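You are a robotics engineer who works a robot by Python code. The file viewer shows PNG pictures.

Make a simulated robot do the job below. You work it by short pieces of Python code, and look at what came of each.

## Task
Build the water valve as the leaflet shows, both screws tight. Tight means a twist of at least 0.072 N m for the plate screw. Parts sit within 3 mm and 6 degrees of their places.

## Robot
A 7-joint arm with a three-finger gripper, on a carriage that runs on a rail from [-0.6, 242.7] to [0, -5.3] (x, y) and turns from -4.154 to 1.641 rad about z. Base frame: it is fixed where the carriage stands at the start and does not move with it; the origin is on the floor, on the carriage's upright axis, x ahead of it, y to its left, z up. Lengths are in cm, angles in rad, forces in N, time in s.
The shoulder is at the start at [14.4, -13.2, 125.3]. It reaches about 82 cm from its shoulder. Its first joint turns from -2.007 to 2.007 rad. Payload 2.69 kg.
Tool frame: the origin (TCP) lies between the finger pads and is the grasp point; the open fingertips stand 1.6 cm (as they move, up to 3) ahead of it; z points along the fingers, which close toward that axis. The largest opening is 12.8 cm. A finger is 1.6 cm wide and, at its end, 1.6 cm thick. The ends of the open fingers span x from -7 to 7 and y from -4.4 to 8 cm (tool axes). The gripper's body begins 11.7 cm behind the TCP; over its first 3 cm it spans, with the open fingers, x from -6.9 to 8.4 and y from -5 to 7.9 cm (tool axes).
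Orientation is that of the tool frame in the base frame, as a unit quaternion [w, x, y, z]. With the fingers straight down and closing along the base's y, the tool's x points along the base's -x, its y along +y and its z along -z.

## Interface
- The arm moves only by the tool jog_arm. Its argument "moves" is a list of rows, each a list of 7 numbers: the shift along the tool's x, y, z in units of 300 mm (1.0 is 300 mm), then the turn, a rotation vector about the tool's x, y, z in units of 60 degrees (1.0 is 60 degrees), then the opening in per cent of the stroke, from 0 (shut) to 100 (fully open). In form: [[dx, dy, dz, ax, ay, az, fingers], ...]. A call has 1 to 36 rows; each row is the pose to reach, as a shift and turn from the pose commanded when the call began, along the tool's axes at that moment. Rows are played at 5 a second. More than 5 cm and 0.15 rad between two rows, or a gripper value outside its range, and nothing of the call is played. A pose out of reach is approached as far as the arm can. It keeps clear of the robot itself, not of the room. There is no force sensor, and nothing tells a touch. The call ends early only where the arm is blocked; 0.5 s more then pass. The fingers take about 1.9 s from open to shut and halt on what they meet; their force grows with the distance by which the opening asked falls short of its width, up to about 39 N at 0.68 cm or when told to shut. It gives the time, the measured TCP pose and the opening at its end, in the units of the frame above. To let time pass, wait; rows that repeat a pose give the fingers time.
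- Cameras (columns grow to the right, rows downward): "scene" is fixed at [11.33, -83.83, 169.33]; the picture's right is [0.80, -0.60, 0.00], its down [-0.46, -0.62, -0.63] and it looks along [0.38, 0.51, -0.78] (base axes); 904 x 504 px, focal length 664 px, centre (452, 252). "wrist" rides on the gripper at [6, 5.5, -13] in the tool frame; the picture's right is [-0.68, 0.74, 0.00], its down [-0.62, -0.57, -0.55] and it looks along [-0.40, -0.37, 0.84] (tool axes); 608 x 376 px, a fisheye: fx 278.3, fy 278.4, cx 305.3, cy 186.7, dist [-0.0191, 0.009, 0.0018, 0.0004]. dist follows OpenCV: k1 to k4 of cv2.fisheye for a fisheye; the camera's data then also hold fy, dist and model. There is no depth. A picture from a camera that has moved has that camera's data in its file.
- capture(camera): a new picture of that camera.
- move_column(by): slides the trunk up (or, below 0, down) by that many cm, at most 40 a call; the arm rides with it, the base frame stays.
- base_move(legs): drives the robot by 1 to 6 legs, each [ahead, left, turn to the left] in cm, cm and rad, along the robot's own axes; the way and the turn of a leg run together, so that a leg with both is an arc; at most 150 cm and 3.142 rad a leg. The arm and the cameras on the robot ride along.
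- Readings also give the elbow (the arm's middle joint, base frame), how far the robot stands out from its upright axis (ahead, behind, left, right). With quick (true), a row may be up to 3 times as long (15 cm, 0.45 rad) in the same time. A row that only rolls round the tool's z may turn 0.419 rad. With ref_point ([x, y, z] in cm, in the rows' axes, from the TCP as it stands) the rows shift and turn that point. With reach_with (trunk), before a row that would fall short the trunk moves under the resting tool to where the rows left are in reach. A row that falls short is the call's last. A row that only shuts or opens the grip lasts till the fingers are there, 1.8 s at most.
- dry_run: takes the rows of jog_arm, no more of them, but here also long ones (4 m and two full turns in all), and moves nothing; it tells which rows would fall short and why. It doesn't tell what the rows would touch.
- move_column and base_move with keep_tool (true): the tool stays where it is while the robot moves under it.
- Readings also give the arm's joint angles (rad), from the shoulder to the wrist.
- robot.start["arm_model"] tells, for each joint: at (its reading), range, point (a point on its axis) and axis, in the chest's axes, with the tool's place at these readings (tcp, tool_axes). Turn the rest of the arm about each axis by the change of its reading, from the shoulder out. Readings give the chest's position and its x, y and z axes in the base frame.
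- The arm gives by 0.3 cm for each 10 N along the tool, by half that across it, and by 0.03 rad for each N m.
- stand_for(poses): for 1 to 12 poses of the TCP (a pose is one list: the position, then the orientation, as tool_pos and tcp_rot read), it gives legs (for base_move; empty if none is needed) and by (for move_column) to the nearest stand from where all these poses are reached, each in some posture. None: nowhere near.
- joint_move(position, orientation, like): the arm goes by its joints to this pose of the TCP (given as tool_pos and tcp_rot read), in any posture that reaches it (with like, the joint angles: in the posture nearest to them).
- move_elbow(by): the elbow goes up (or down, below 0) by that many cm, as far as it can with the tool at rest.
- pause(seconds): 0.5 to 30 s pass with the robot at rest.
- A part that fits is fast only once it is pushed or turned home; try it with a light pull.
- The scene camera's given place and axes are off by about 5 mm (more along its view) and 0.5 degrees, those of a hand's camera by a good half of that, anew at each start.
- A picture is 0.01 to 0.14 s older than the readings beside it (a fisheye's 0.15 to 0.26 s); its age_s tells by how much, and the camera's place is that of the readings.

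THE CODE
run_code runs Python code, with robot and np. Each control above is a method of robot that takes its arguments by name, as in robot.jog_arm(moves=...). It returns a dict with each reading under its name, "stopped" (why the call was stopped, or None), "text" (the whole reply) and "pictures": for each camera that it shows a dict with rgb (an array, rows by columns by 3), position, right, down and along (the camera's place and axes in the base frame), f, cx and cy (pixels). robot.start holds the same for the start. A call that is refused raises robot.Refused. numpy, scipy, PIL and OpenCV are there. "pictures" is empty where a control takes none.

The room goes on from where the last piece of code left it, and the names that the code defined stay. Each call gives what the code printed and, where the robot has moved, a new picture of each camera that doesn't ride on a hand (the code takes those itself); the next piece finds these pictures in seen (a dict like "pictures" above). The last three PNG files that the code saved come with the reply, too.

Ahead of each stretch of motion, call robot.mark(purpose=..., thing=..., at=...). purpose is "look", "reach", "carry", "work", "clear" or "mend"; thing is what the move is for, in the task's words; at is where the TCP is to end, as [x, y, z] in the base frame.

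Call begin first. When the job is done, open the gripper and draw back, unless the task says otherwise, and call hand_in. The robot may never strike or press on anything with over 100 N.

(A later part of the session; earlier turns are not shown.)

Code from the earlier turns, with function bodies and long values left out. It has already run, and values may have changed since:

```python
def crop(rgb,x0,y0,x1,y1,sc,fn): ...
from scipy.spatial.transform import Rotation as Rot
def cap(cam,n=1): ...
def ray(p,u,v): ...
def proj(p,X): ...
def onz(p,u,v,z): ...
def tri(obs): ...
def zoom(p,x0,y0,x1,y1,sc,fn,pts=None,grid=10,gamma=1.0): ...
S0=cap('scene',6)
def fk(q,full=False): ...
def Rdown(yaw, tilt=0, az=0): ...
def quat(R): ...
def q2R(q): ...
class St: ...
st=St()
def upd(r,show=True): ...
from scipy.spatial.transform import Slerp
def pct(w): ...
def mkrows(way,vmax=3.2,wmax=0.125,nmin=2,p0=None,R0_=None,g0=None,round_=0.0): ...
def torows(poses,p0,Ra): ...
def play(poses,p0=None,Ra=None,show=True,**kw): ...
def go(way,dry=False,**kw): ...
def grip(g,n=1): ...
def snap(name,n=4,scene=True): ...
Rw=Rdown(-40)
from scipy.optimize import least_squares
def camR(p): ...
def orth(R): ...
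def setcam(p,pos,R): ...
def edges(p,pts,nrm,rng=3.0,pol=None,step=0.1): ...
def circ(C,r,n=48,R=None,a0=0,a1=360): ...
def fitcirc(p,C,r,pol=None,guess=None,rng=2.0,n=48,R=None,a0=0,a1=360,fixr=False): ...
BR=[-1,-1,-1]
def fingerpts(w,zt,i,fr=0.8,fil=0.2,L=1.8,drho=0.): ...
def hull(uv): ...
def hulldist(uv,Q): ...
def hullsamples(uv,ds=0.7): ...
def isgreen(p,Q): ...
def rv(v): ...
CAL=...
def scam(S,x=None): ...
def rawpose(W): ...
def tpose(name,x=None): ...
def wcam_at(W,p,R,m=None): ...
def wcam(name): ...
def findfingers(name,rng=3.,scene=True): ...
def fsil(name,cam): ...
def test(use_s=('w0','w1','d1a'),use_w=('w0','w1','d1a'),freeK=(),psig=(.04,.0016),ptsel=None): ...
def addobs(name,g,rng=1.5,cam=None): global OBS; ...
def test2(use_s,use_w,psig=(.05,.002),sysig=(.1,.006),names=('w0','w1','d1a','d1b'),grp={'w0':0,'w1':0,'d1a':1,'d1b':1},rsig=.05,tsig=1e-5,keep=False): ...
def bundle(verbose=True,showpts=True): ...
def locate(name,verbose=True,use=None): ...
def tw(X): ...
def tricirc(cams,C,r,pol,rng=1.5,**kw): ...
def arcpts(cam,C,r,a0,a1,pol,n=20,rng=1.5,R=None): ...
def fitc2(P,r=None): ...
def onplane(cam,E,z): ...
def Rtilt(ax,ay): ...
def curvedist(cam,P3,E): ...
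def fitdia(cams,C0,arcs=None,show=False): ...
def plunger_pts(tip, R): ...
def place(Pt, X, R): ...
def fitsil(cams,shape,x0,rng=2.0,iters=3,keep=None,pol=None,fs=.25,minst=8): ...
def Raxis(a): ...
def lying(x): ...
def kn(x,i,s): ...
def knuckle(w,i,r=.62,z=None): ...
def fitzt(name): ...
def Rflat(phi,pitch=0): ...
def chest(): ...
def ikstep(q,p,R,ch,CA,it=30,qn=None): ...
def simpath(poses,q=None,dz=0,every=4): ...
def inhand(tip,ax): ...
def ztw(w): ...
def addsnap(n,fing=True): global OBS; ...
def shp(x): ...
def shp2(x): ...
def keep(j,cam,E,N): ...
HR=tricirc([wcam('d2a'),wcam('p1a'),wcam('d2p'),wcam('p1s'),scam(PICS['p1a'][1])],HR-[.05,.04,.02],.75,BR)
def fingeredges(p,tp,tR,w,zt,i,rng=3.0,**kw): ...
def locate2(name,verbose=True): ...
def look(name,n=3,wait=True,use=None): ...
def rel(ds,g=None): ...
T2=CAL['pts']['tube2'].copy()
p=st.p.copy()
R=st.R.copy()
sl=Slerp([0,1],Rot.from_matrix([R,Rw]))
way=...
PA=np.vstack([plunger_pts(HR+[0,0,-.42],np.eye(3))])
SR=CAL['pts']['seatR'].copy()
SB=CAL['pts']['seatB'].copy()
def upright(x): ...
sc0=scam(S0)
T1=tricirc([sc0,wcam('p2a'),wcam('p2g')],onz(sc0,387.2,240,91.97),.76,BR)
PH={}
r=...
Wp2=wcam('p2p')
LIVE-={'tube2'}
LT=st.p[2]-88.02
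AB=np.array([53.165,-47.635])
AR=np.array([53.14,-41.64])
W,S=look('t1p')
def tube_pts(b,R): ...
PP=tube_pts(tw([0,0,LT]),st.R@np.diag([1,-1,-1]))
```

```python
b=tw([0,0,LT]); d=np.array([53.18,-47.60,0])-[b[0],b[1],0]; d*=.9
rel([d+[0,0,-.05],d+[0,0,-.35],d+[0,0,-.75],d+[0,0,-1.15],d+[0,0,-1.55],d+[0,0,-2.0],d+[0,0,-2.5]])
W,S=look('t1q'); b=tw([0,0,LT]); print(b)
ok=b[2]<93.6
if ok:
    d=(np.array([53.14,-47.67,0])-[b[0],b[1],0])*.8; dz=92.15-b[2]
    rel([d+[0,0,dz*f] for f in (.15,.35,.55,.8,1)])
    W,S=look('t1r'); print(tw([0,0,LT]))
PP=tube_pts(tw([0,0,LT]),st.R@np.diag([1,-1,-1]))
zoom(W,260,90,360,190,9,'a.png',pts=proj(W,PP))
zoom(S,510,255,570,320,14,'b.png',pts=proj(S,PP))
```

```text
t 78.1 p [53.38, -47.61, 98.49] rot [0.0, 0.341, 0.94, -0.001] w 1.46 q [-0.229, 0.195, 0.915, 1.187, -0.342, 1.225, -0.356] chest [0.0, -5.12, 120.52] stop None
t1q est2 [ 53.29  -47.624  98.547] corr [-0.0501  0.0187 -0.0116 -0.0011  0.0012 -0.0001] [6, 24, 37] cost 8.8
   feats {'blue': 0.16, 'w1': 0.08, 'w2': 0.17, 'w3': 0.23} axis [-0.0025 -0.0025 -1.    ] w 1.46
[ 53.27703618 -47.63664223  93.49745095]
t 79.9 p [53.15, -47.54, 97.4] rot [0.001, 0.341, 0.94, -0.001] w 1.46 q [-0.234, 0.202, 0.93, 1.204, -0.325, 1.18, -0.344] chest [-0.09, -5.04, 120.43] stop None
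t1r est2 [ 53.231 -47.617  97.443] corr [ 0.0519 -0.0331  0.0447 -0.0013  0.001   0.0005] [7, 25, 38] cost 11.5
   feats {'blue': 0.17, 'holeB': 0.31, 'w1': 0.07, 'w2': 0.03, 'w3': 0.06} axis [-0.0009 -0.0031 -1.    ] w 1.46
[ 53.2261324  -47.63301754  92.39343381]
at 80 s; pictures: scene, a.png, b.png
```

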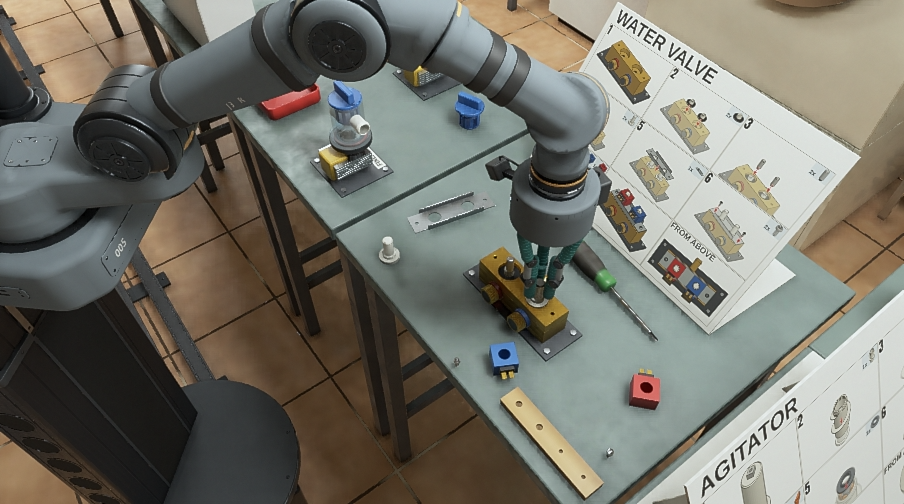

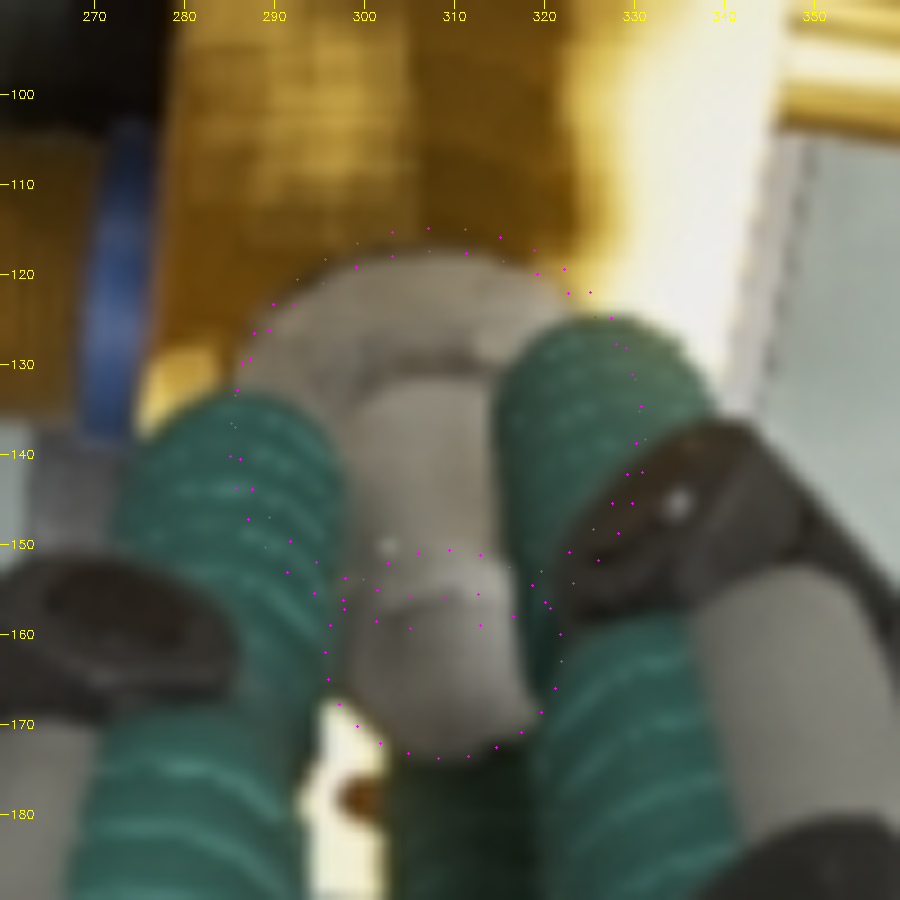

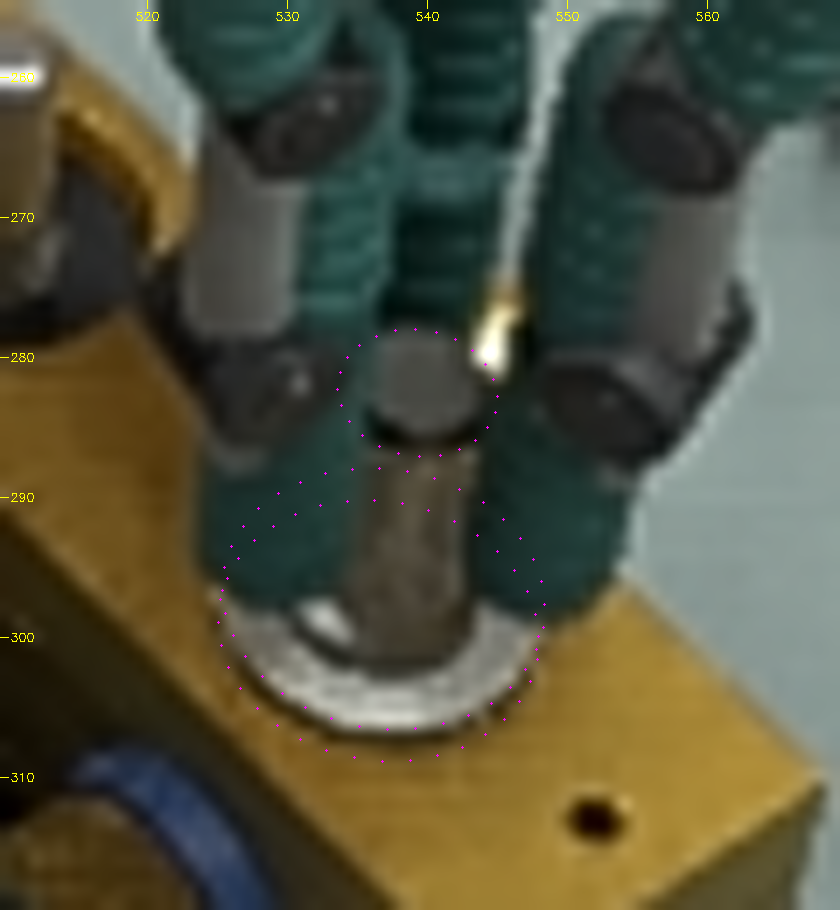

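```python
robot.mark(purpose='work',thing='first guide tube',at=[SB[0],SB[1],97.4])
rel([[-.03,-.02,.2],[-.08,-.08,.2],[-.08,-.08,-.05],[-.08,-.08,-.3]])
W,S=look('t1s'); print(tw([0,0,LT]))
robot.mark(purpose='clear',thing='first guide tube',at=[SB[0],SB[1],100.5])
p=st.p.copy(); play([(p+[0,0,.45],st.R,st.g),(p+[0,0,.55],st.R,pct(2.0)),(p+[0,0,.6],st.R,pct(2.5)),(p+[0,0,.7],st.R,pct(2.5))])
T1=np.array([42.565,-25.62,91.98])
robot.mark(purpose='reach',thing='second guide tube',at=[T1[0],T1[1],93.05])
way=[([SB[0],SB[1],100.3],Rw,None),([52,-45.3,101.2],Rw,None),([43.5,-27.6,99.5],Rw,None),([T1[0],T1[1],97.3],Rw,None),([T1[0],T1[1],95.6],Rw,None)]
go(way,vmax=3.2)
W,S=look('t2a')
PP=tube_pts(np.array([T1[0],T1[1],88.02]),np.eye(3))
zoom(W,260,90,360,190,9,'a.png',pts=proj(W,PP))
zoom(S,490,240,570,320,12,'b.png',pts=proj(S,tube_pts(np.array([SB[0],SB[1],92.38]),np.eye(3))))
```

```text
t 81.5 p [53.12, -47.55, 97.37] rot [0.004, 0.34, 0.94, -0.001] w 1.46 q [-0.234, 0.206, 0.927, 1.215, -0.318, 1.166, -0.346] chest [-0.1, -5.0, 120.44] stop None
t1s est2 [ 53.179 -47.633  97.392] corr [-0.0077 -0.1104 -0.0006 -0.0014  0.0007  0.0005] [7, 26, 39] cost 7.9
   feats {'blue': 0.09, 'w1': 0.02, 'w2': 0.07, 'w3': 0.09} axis [ 0.0038 -0.0056 -1.    ] w 1.46
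[ 53.19799406 -47.66076649  92.34169606]
t 83.2 p [53.15, -47.75, 97.6] rot [0.001, 0.341, 0.94, 0.001] w 2.45 q [-0.229, 0.202, 0.925, 1.208, -0.323, 1.183, -0.353] chest [-0.04, -5.08, 120.42] stop None
t 85.9 p [42.46, -25.77, 95.63] rot [-0.001, 0.345, 0.939, 0.001] w 2.45 q [-0.625, 0.452, 0.459, 2.344, -0.099, 0.394, 0.028] chest [-0.05, -5.11, 120.32] stop None
t2a est2 [ 42.567 -25.705  95.746] corr [ 0.0417 -0.0111  0.0199 -0.0009 -0.0004 -0.0007] [25, 40, 40] cost 7.5
   feats {'blue': 0.3, 'w1': 0.21, 'w2': 0.07} axis [-0.0014  0.0015 -1.    ] w 2.45
at 86 s; pictures: scene, a.png, b.png
```

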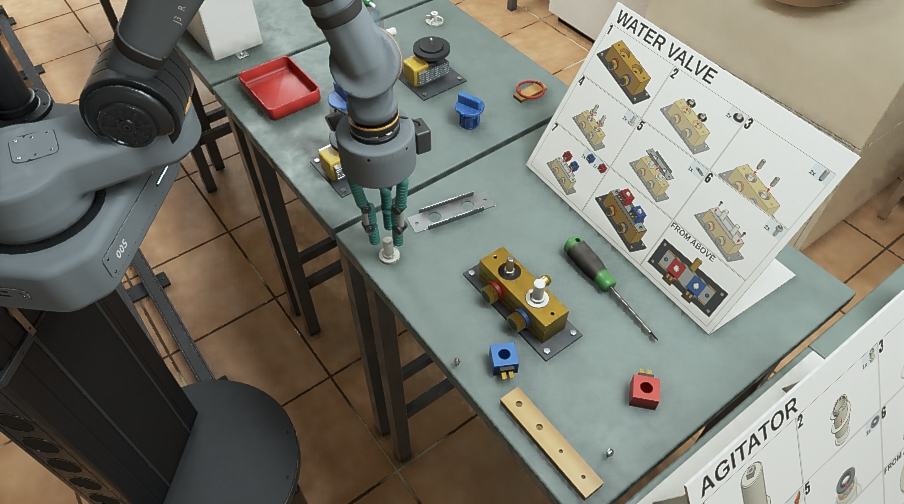

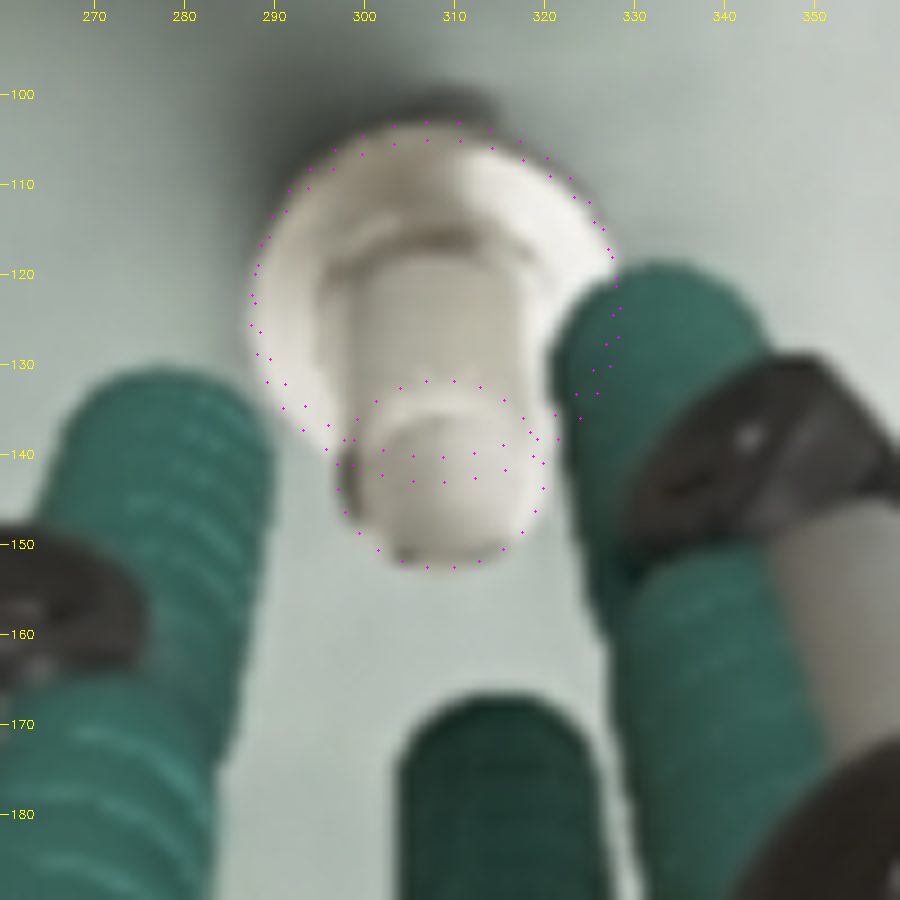

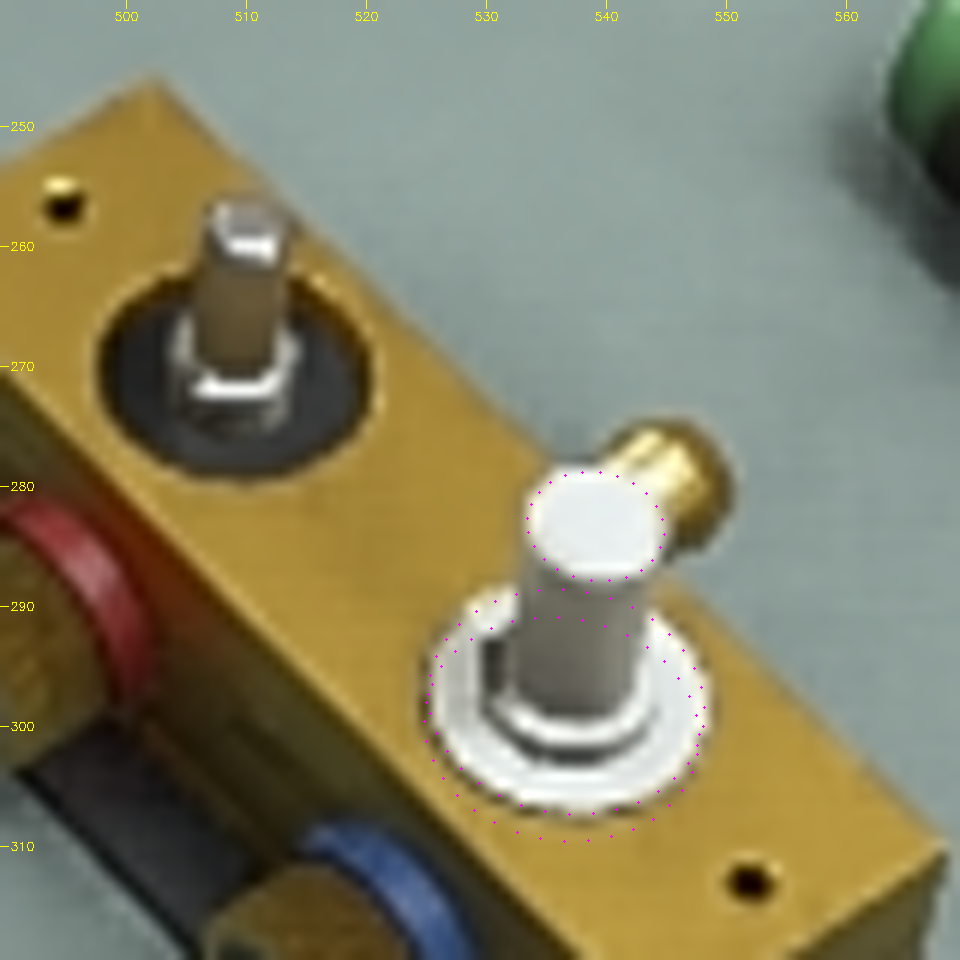

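```python
go([([T1[0],T1[1],93.05],Rw,None)],vmax=1.5)
grip(pct(1.1)); assert 1.35<st.w<1.7
LT=st.p[2]-88.02; print('LT',LT)
robot.mark(purpose='carry',thing='second guide tube',at=[AR[0],AR[1],97.35])
go([([T1[0]+.3,T1[1]-.4,97.0],Rw,None),([46,-31,101.5],Rw,None),([52.2,-40.3,102.2],Rw,None),([AR[0],AR[1],95.95+LT],Rw,None)],vmax=2.8)
W,S=look('t2p')
PP=tube_pts(tw([0,0,LT]),st.R@np.diag([1,-1,-1])); b=tw([0,0,LT]); print(b)
zoom(W,260,90,360,190,9,'a.png',pts=proj(W,PP))
zoom(S,485,225,545,295,12,'b.png',pts=proj(S,PP))
```

```text
t 87.4 p [42.48, -25.4, 92.96] rot [-0.002, 0.34, 0.94, 0.0] w 2.45 q [-0.635, 0.463, 0.557, 2.351, -0.068, 0.272, 0.049] chest [-0.05, -5.07, 120.32] stop None
t 88.5 p [42.48, -25.41, 92.99] rot [-0.001, 0.34, 0.94, 0.0] w 1.46 q [-0.635, 0.463, 0.555, 2.353, -0.066, 0.272, 0.047] chest [-0.05, -5.07, 120.32] stop None
LT 4.969999999999999
t 91.1 p [53.22, -41.61, 100.68] rot [-0.001, 0.339, 0.941, 0.0] w 1.46 q [-0.328, 0.23, 0.745, 1.426, -0.311, 1.141, -0.267] chest [-0.05, -5.07, 120.32] stop None
t2p est2 [ 53.138 -41.639 100.802] corr [-0.0777  0.0112  0.0557 -0.0017 -0.0004 -0.0009] [6, 24, 40] cost 8.7
   feats {'blue': 0.11, 'bolt1': 0.07, 'bolt3': 0.08, 'holeR': 0.13, 'w1': 0.09, 'w2': 0.11} axis [-0.0004 -0.0001 -1.    ] w 1.46
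[ 53.13623417 -41.63918525  95.83186211]
at 92 s; pictures: scene, a.png, b.png
```

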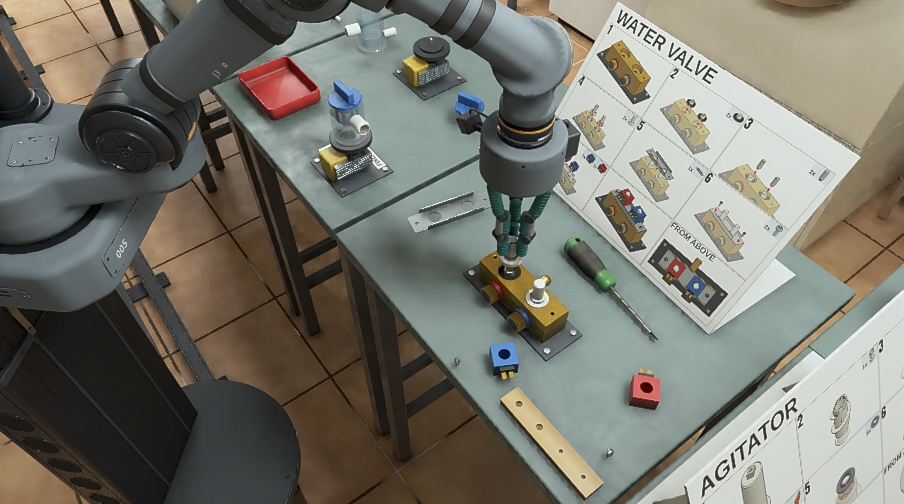

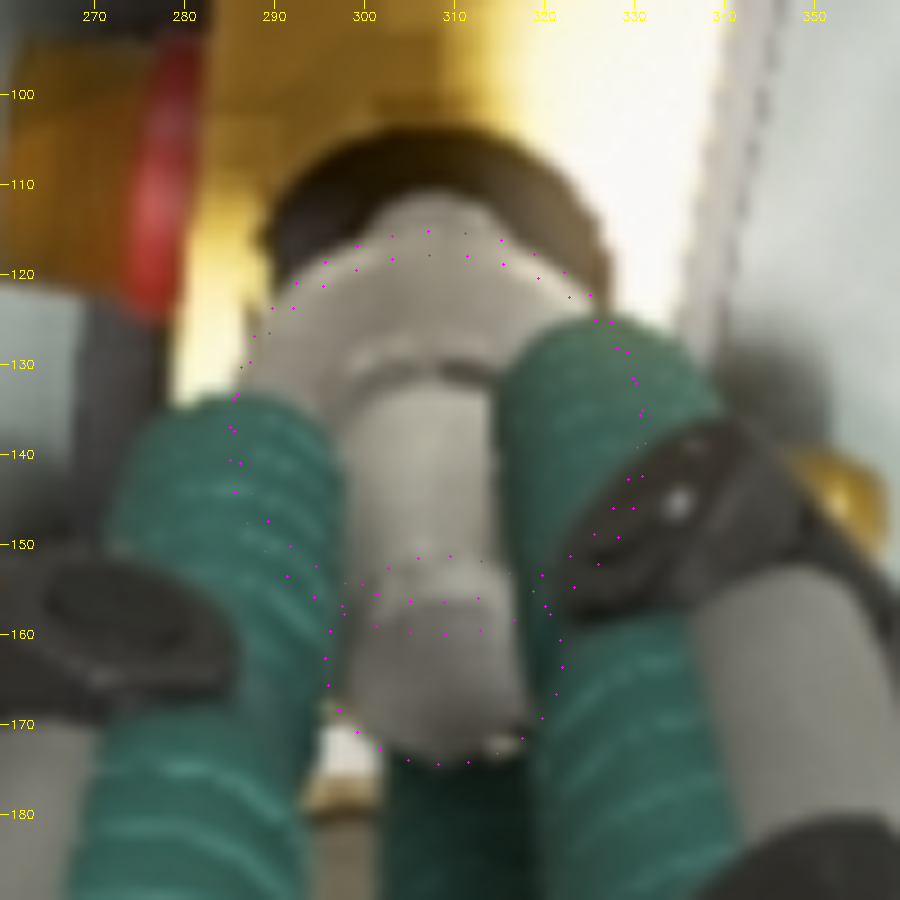

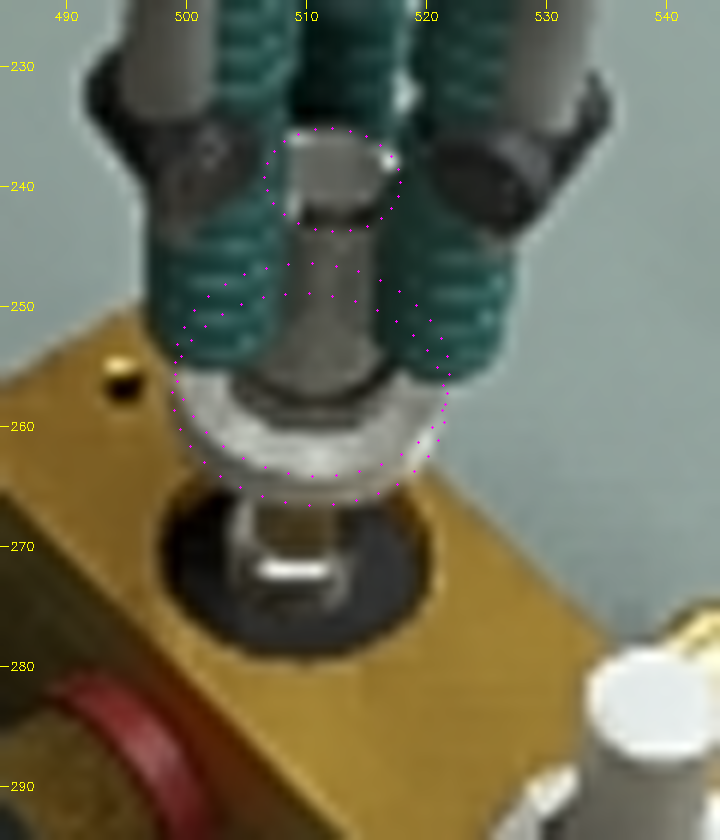

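```python
rel([[0,.02,-.25],[0,.02,-.65],[0,.02,-1.05],[0,.02,-1.5],[0,.01,-2.0],[0,0,-2.4]])
W,S=look('t2q'); b=tw([0,0,LT]); print(b)
if b[2]<93.6:
    d=(np.array([SR[0],SR[1]+.01,0])-[b[0],b[1],0])*.85; dz=91.95-b[2]
    rel([d+[0,0,dz*f] for f in (.12,.3,.5,.75,1)])
    W,S=look('t2r'); print(tw([0,0,LT]))
PP=tube_pts(tw([0,0,LT]),st.R@np.diag([1,-1,-1]))
zoom(W,260,90,360,190,9,'a.png',pts=proj(W,PP))
zoom(S,485,230,545,295,12,'b.png',pts=proj(S,PP))
```

```text
t 93.3 p [53.16, -41.66, 98.4] rot [-0.001, 0.34, 0.94, 0.0] w 1.46 q [-0.335, 0.239, 0.787, 1.449, -0.286, 1.063, -0.244] chest [-0.06, -5.07, 120.32] stop None
t2q est2 [ 53.188 -41.697  98.495] corr [-0.0097 -0.0216  0.0581 -0.0008 -0.0012 -0.    ] [9, 25, 35] cost 23.6
   feats {'blue': 0.14, 'bolt1': 0.27, 'bolt3': 0.02, 'holeR': 0.24, 'w1': 0.23, 'w2': 0.51} axis [ 0.0003  0.     -1.    ] w 1.46
[ 53.18900777 -41.69691107  93.52545034]
t 95.2 p [53.2, -41.74, 97.88] rot [0.003, 0.34, 0.94, 0.001] w 1.52 q [-0.333, 0.241, 0.803, 1.45, -0.271, 1.033, -0.241] chest [-0.13, -4.89, 120.44] stop None
t2r est2 [ 53.182 -41.767  97.83 ] corr [ 0.0234  0.0232 -0.0073  0.0001 -0.0003 -0.0018] [4, 28, 25] cost 7.5
   feats {'blue': 0.12, 'bolt1': 0.26, 'bolt3': 0.04, 'holeR': 0.1, 'w1': 0.12} axis [ 0.007  -0.0002 -1.    ] w 1.48
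[ 53.21678051 -41.76802697  92.86055733]
at 96 s; pictures: scene, a.png, b.png
```

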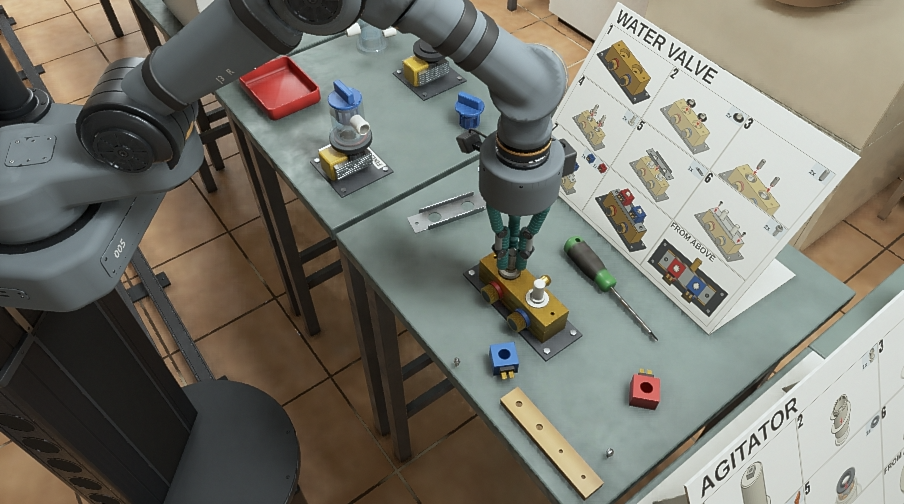

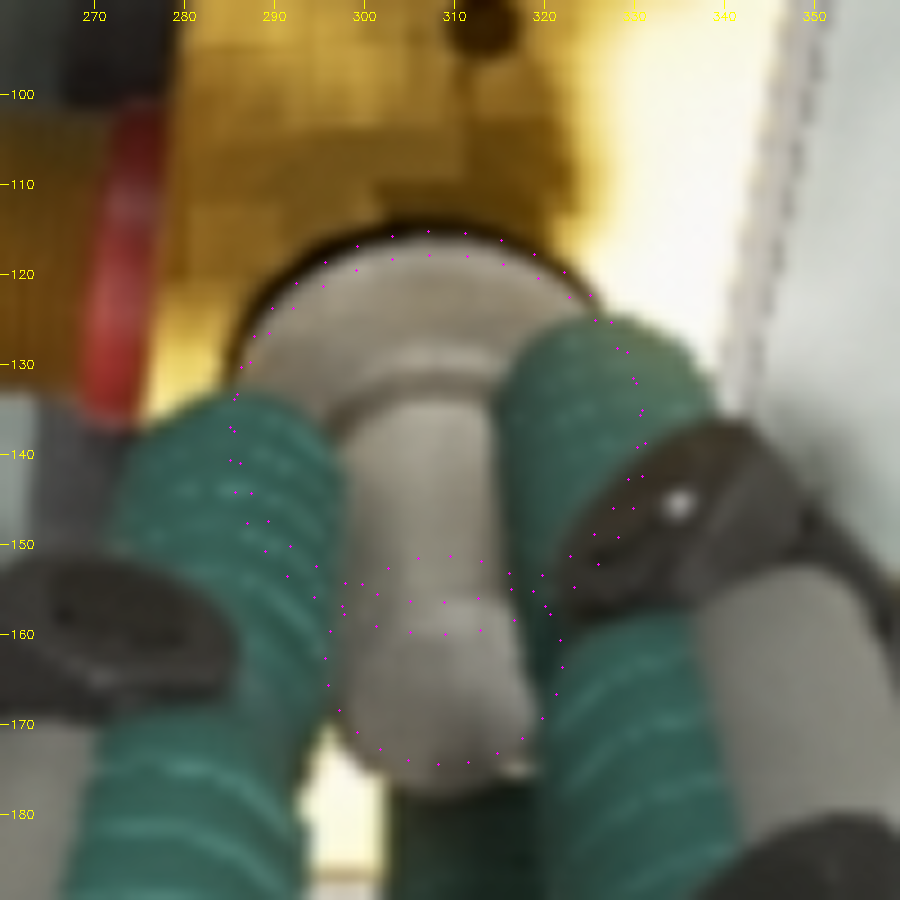

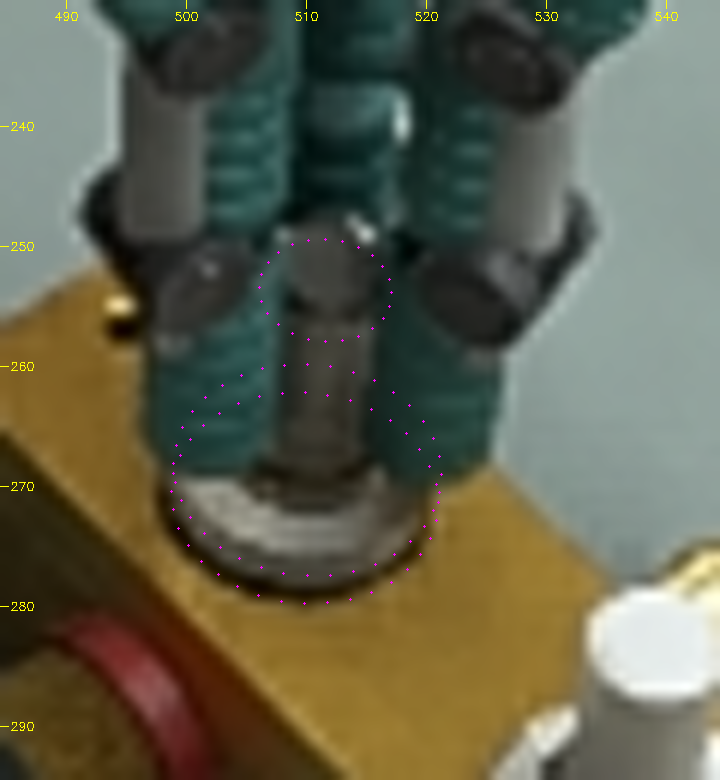

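```python
robot.mark(purpose='mend',thing='second guide tube',at=[53.16,-41.61,97.0])
rel([[0,0,.5],[0,0,1.0],[.02,.08,1.1]])
W,S=look('t2s')
def tubeshape(x):
    R=st.R@np.diag([1,-1,-1])@Rtilt(x[1],x[2]); g=tw([0,0,2.2]); return g-R[:,2]*(x[0]-2.2),R
def fittube(W,S,x0):
    x=np.array(x0,float)
    for it in range(3):
        b,R=tubeshape(x); data=[]
        az=np.degrees(np.arctan2(*(R.T@(b-W['position']))[1::-1])); azs=np.degrees(np.arctan2(*(R.T@(b-S['position']))[1::-1]))
        data.append((W,3.9,.75,arcpts(W,b+R[:,2]*3.9,.75,az-45,az+45,None,R=R,rng=2)))
        data.append((W,0,1.6,arcpts(W,b,1.6,az+140,az+220,None,R=R,rng=1.5)))
        data.append((S,0,1.6,arcpts(S,b,1.6,azs+120,azs+240,BR,R=R,rng=1.5)))
        def res(y):
            b,R=tubeshape(y); return np.concatenate([curvedist(c,circ(b+R[:,2]*h,r,72,R),E) for c,h,r,E in data if len(E)]+[y[1:]/.1])
        o=least_squares(res,x,loss='soft_l1',f_scale=.2); x=o.x
    print('tube',x.round(3),tubeshape(x)[0].round(3)); return x
xt=fittube(W,S,[4.65,0,0]); PP=tube_pts(*tubeshape(xt))
zoom(W,260,90,360,190,9,'a.png',pts=proj(W,PP))
zoom(S,485,230,545,295,12,'b.png',pts=proj(S,PP))
```

```text
t 96.6 p [53.14, -41.46, 97.94] rot [-0.001, 0.34, 0.94, 0.0] w 1.48 q [-0.337, 0.239, 0.794, 1.457, -0.279, 1.044, -0.236] chest [0.02, -5.02, 120.23] stop None
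t2s est2 [ 53.208 -41.532  98.006] corr [ 0.0324 -0.0623  0.019  -0.0008 -0.0004 -0.0002] [7, 27, 27] cost 19.0
   feats {'blue': 0.06, 'bolt1': 0.08, 'bolt3': 0.12, 'holeR': 0.11, 'w1': 0.15} axis [-0.0016  0.0005 -1.    ] w 1.48
tube [ 4.526 -0.02   0.024] [ 53.201 -41.457  93.482]
at 97 s; pictures: scene, a.png, b.png
```

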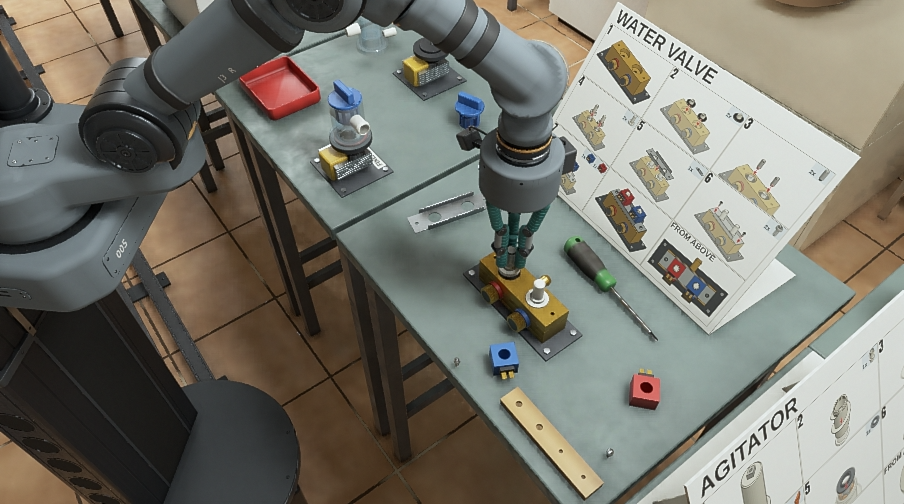

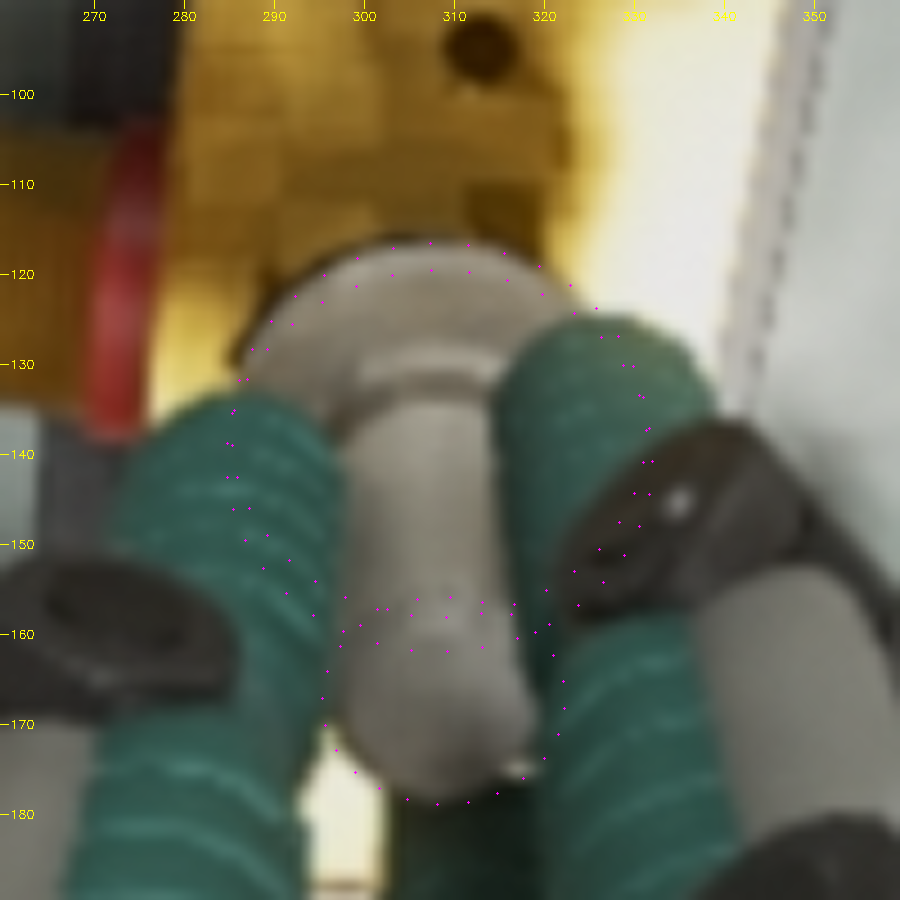

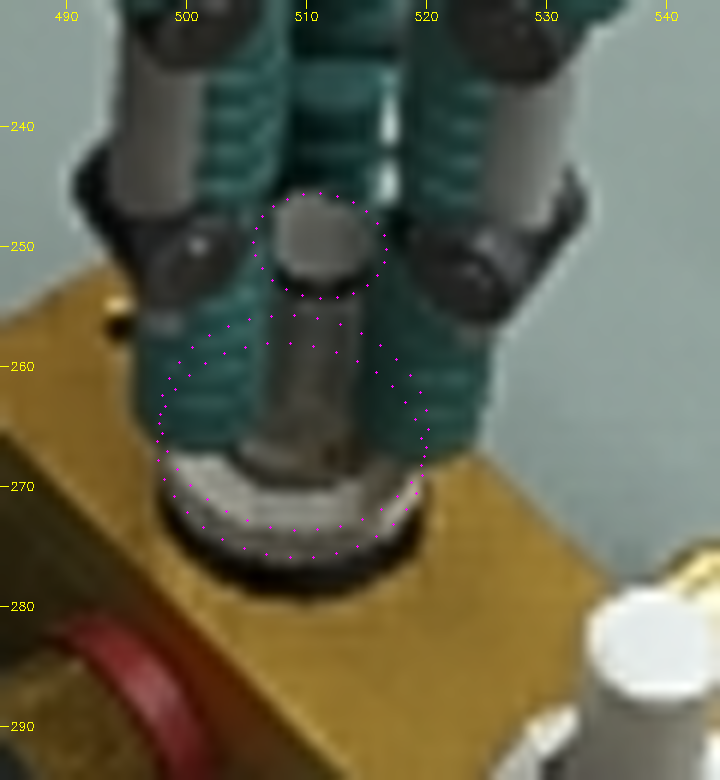

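```python
LT=4.56
rel([[-.025,-.07,-.03],[-.025,-.07,-.2],[-.025,-.07,-.42]])
W,S=look('t2t'); b=tw([0,0,LT]); print(b)
if b[2]<93.15:
    d=(np.array([SR[0]+.01,SR[1]+.03,0])-[b[0],b[1],0])*.75; dz=92.15-b[2]
    rel([d+[0,0,dz*f] for f in (.05,.3,.55,.8,1)])
    W,S=look('t2u'); print(tw([0,0,LT]))
PP=tube_pts(tw([0,0,LT]),st.R@np.diag([1,-1,-1]))
zoom(W,260,90,360,190,9,'a.png',pts=proj(W,PP))
zoom(S,485,230,545,295,12,'b.png',pts=proj(S,PP))
```

```text
t 98.1 p [53.06, -41.63, 97.45] rot [-0.001, 0.34, 0.94, 0.0] w 1.48 q [-0.337, 0.241, 0.805, 1.461, -0.274, 1.028, -0.234] chest [0.02, -5.03, 120.24] stop None
t2t est2 [ 53.159 -41.647  97.504] corr [-0.0116  0.0001  0.0056  0.0004  0.0011 -0.001 ] [4, 27, 23] cost 10.6
   feats {'blue': 0.1, 'bolt1': 0.14, 'bolt3': 0.24, 'holeR': 0.16, 'w1': 0.1} axis [-0.0024  0.0011 -1.    ] w 1.48
[ 53.14812893 -41.64218976  92.94411554]
t 99.7 p [53.06, -41.64, 97.04] rot [0.001, 0.34, 0.94, -0.001] w 1.48 q [-0.337, 0.243, 0.812, 1.466, -0.267, 1.009, -0.232] chest [-0.1, -4.97, 120.4] stop None
t2u est2 [ 53.095 -41.682  97.173] corr [ 0.0441 -0.013   0.0402  0.0003  0.0005 -0.0007] [1, 28, 23] cost 8.2
   feats {'blue': 0.12, 'bolt1': 0.13, 'bolt3': 0.19, 'holeR': 0.11, 'w1': 0.04} axis [ 0.0032  0.0003 -1.    ] w 1.48
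[ 53.10989411 -41.68034324  92.6132473 ]
at 100 s; pictures: scene, a.png, b.png
```

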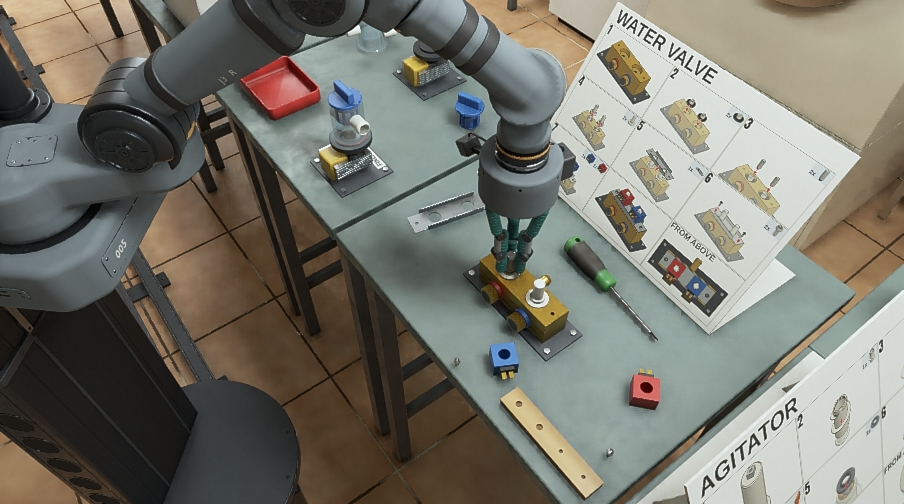

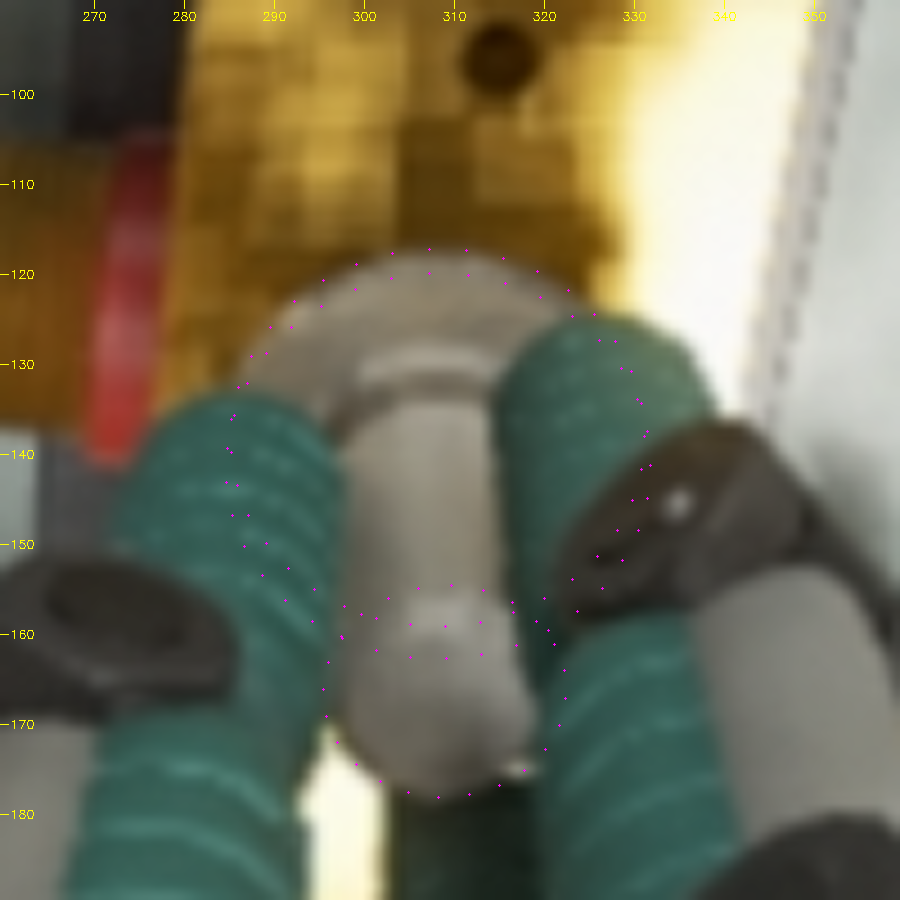

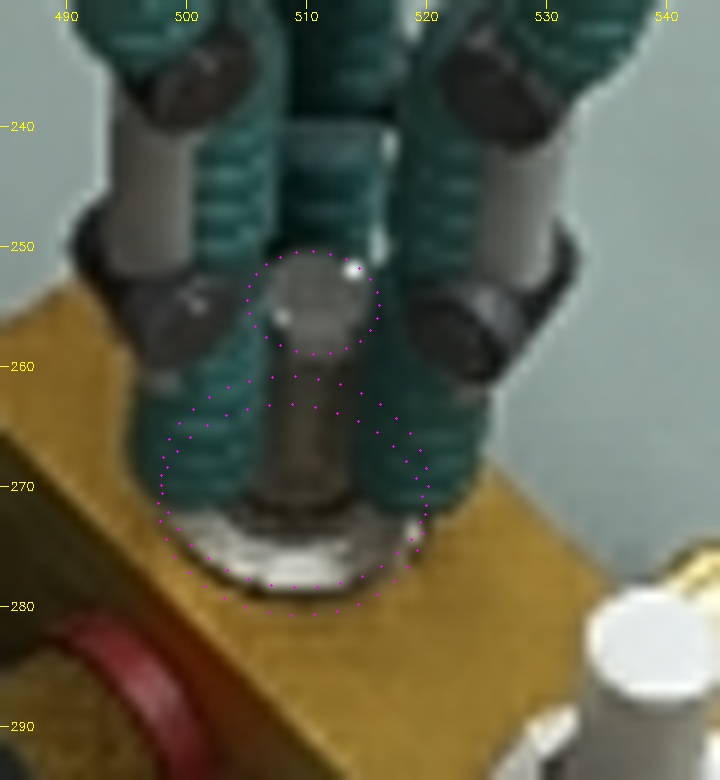

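```python
p=st.p.copy(); play([(p+[0,0,.3],st.R,st.g),(p+[0,0,.42],st.R,pct(1.9)),(p+[0,0,.5],st.R,pct(2.7)),(p+[0,0,.8],st.R,pct(2.8)),(p+[0,0,1.3],st.R,pct(2.8))])
W,S=look('t2v')
def fittube_free(cams,b0):
    x=np.r_[b0,0,0]
    for it in range(3):
        R=Rtilt(*x[3:]); b=x[:3]; data=[]
        for c in cams:
            az=np.degrees(np.arctan2(*(b-c['position'])[1::-1]))
            data.append((c,3.9,.76,arcpts(c,b+R[:,2]*3.9,.76,az-80,az+80,BR,R=R,rng=2)))
            data.append((c,.55,1.6,arcpts(c,b+R[:,2]*.55,1.6,az+120,az+240,BR,R=R,rng=1.5)))
        def res(y):
            R=Rtilt(*y[3:]); return np.concatenate([curvedist(c,circ(y[:3]+R[:,2]*h,r,72,R),E) for c,h,r,E in data if len(E)]+[y[3:]/.1])
        o=least_squares(res,x,loss='soft_l1',f_scale=.2); x=o.x
    print('tube',x.round(3),np.abs(o.fun).mean().round(2)); return x
xr=fittube_free([W,S],[SR[0],SR[1],92.4])
PP=tube_pts(np.array([SR[0],SR[1],92.37]),np.eye(3)); PB=tube_pts(np.array([SB[0],SB[1],92.37]),np.eye(3))
zoom(W,260,90,360,190,10,'a.png',pts=proj(W,PP))
zoom(S,485,230,560,320,12,'b.png',pts=proj(S,np.vstack([PP,PB])))
```

```text
t 102.3 p [53.06, -41.62, 98.16] rot [0.001, 0.34, 0.94, -0.001] w 3.37 q [-0.335, 0.237, 0.789, 1.463, -0.281, 1.04, -0.234] chest [0.06, -4.93, 120.29] stop None
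t2v est2 [ 53.133 -41.648  98.166] corr [ 0.0259 -0.0417  0.0008  0.001   0.0001 -0.0002] [43, 36, 42] cost 10.9
   feats {'blue': 0.01, 'bolt1': 0.04, 'bolt3': 0.14, 'holeR': 0.17} axis [ 0.0013 -0.0013 -1.    ] w 2.81
tube [ 52.956 -41.705  92.606   0.069  -0.008] 0.32
at 103 s; pictures: scene, a.png, b.png
```

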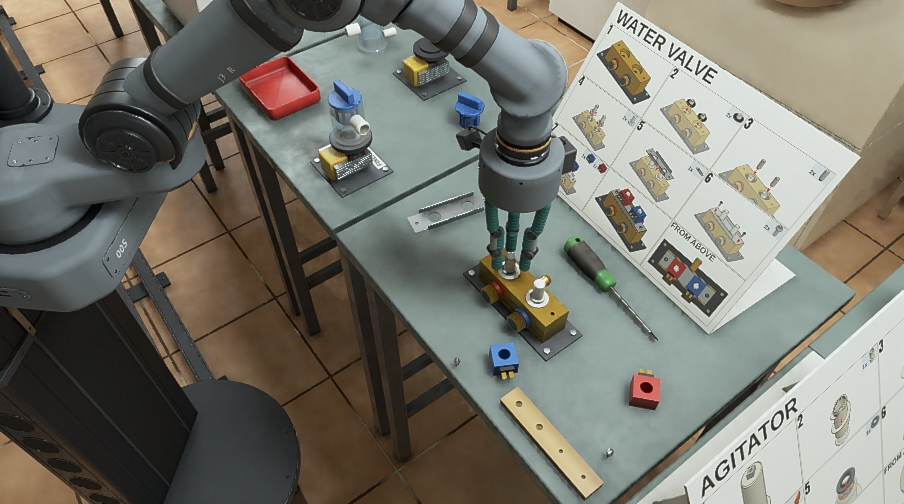

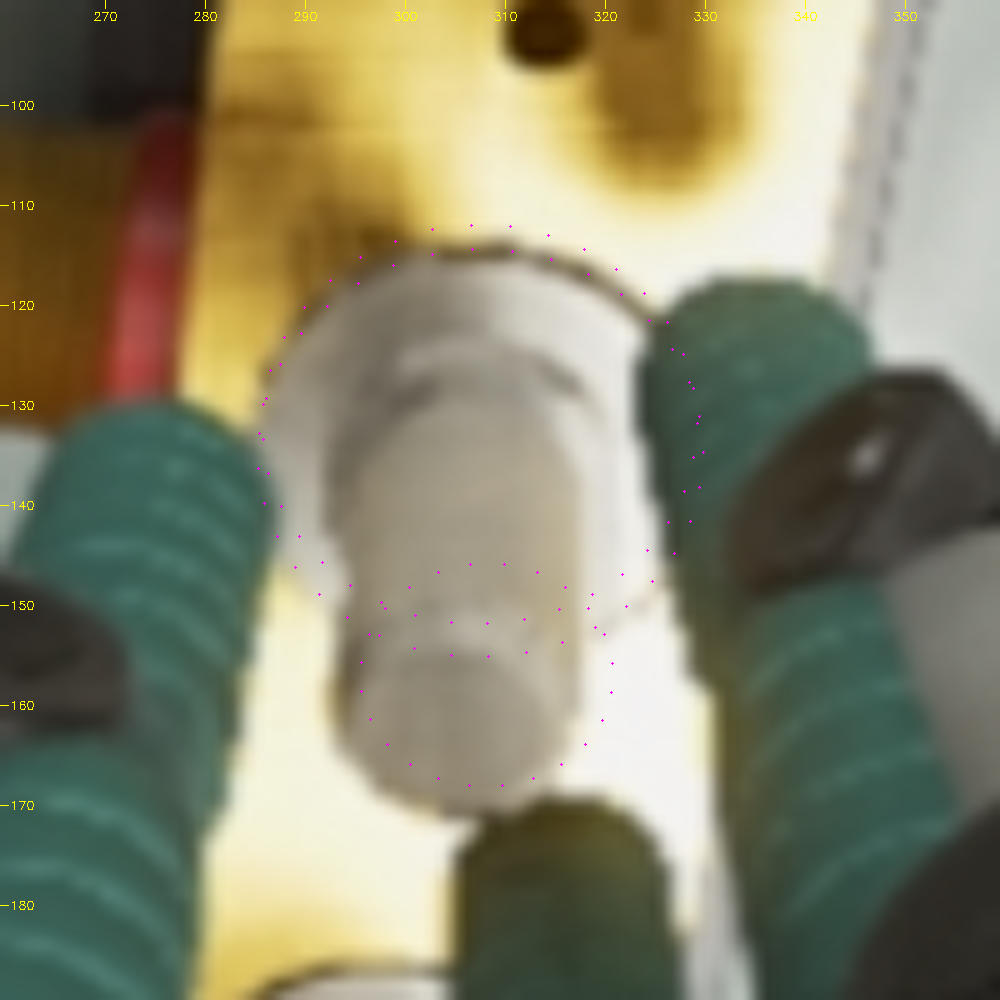

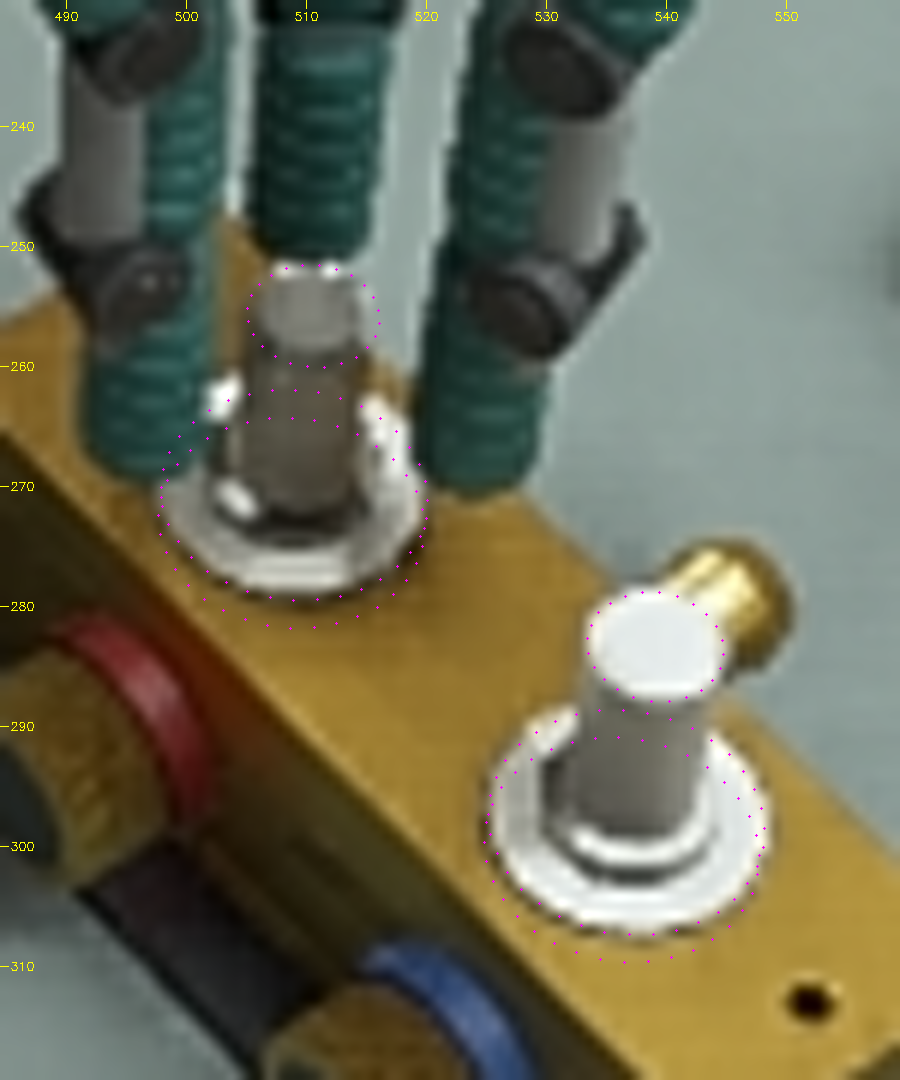

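```python
print(tri([(W,305.5,160.3),(S,509.8,255.0)]))
robot.mark(purpose='mend',thing='second guide tube',at=[53.19,-41.58,97.4])
go([([53.19,-41.58,97.7],Rw,None)],vmax=.6)
grip(pct(1.15))
W,S=look('t2w'); z0=st.p[2]; d=np.array([53.19-st.p[0],-41.58-st.p[1],0])*.8
rel([d+[0,0,.08],d+[.05,0,-.05],d+[0,.05,-.15],d+[-.04,0,-.25],d+[0,-.04,-.35],d+[0,0,-.45]])
W,S=look('t2x'); print('sank',z0-st.p[2])
zoom(W,260,90,360,190,10,'a.png',pts=proj(W,PP))
zoom(S,485,230,560,320,12,'b.png',pts=proj(S,np.vstack([PP,PB])))
```

```text
(array([ 52.93204031, -41.72369935,  96.67825185]), [0.022, 0.022])
t 103.7 p [53.12, -41.57, 97.67] rot [0.0, 0.34, 0.94, -0.001] w 2.81 q [-0.337, 0.241, 0.801, 1.466, -0.276, 1.023, -0.229] chest [0.05, -4.93, 120.29] stop None
t 104.8 p [53.13, -41.57, 97.66] rot [0.0, 0.34, 0.94, -0.001] w 1.5 q [-0.337, 0.241, 0.801, 1.466, -0.276, 1.021, -0.229] chest [0.06, -4.93, 120.29] stop None
t2w est2 [ 53.151 -41.65   97.543] corr [ 0.0559 -0.0638 -0.0442  0.0009  0.0008 -0.0011] [5, 30, 23] cost 8.5
   feats {'blue': 0.08, 'bolt1': 0.12, 'bolt3': 0.13, 'holeR': 0.1, 'w1': 0.04} axis [-0.001  -0.0007 -1.    ] w 1.5
t 106.7 p [53.15, -41.57, 97.45] rot [0.002, 0.34, 0.94, -0.001] w 1.5 q [-0.339, 0.241, 0.805, 1.468, -0.272, 1.011, -0.223] chest [-0.01, -5.1, 120.34] stop None
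t2x est2 [ 53.226 -41.591  97.37 ] corr [ 0.0676 -0.0249 -0.0063  0.0003  0.0006 -0.0011] [1, 31, 24] cost 5.3
   feats {'blue': 0.12, 'bolt1': 0.11, 'bolt3': 0.14, 'holeR': 0.1, 'w1': 0.07} axis [ 0.0024 -0.0023 -1.    ] w 1.5
sank 0.17280913401226883
at 107 s; pictures: scene, a.png, b.png
```

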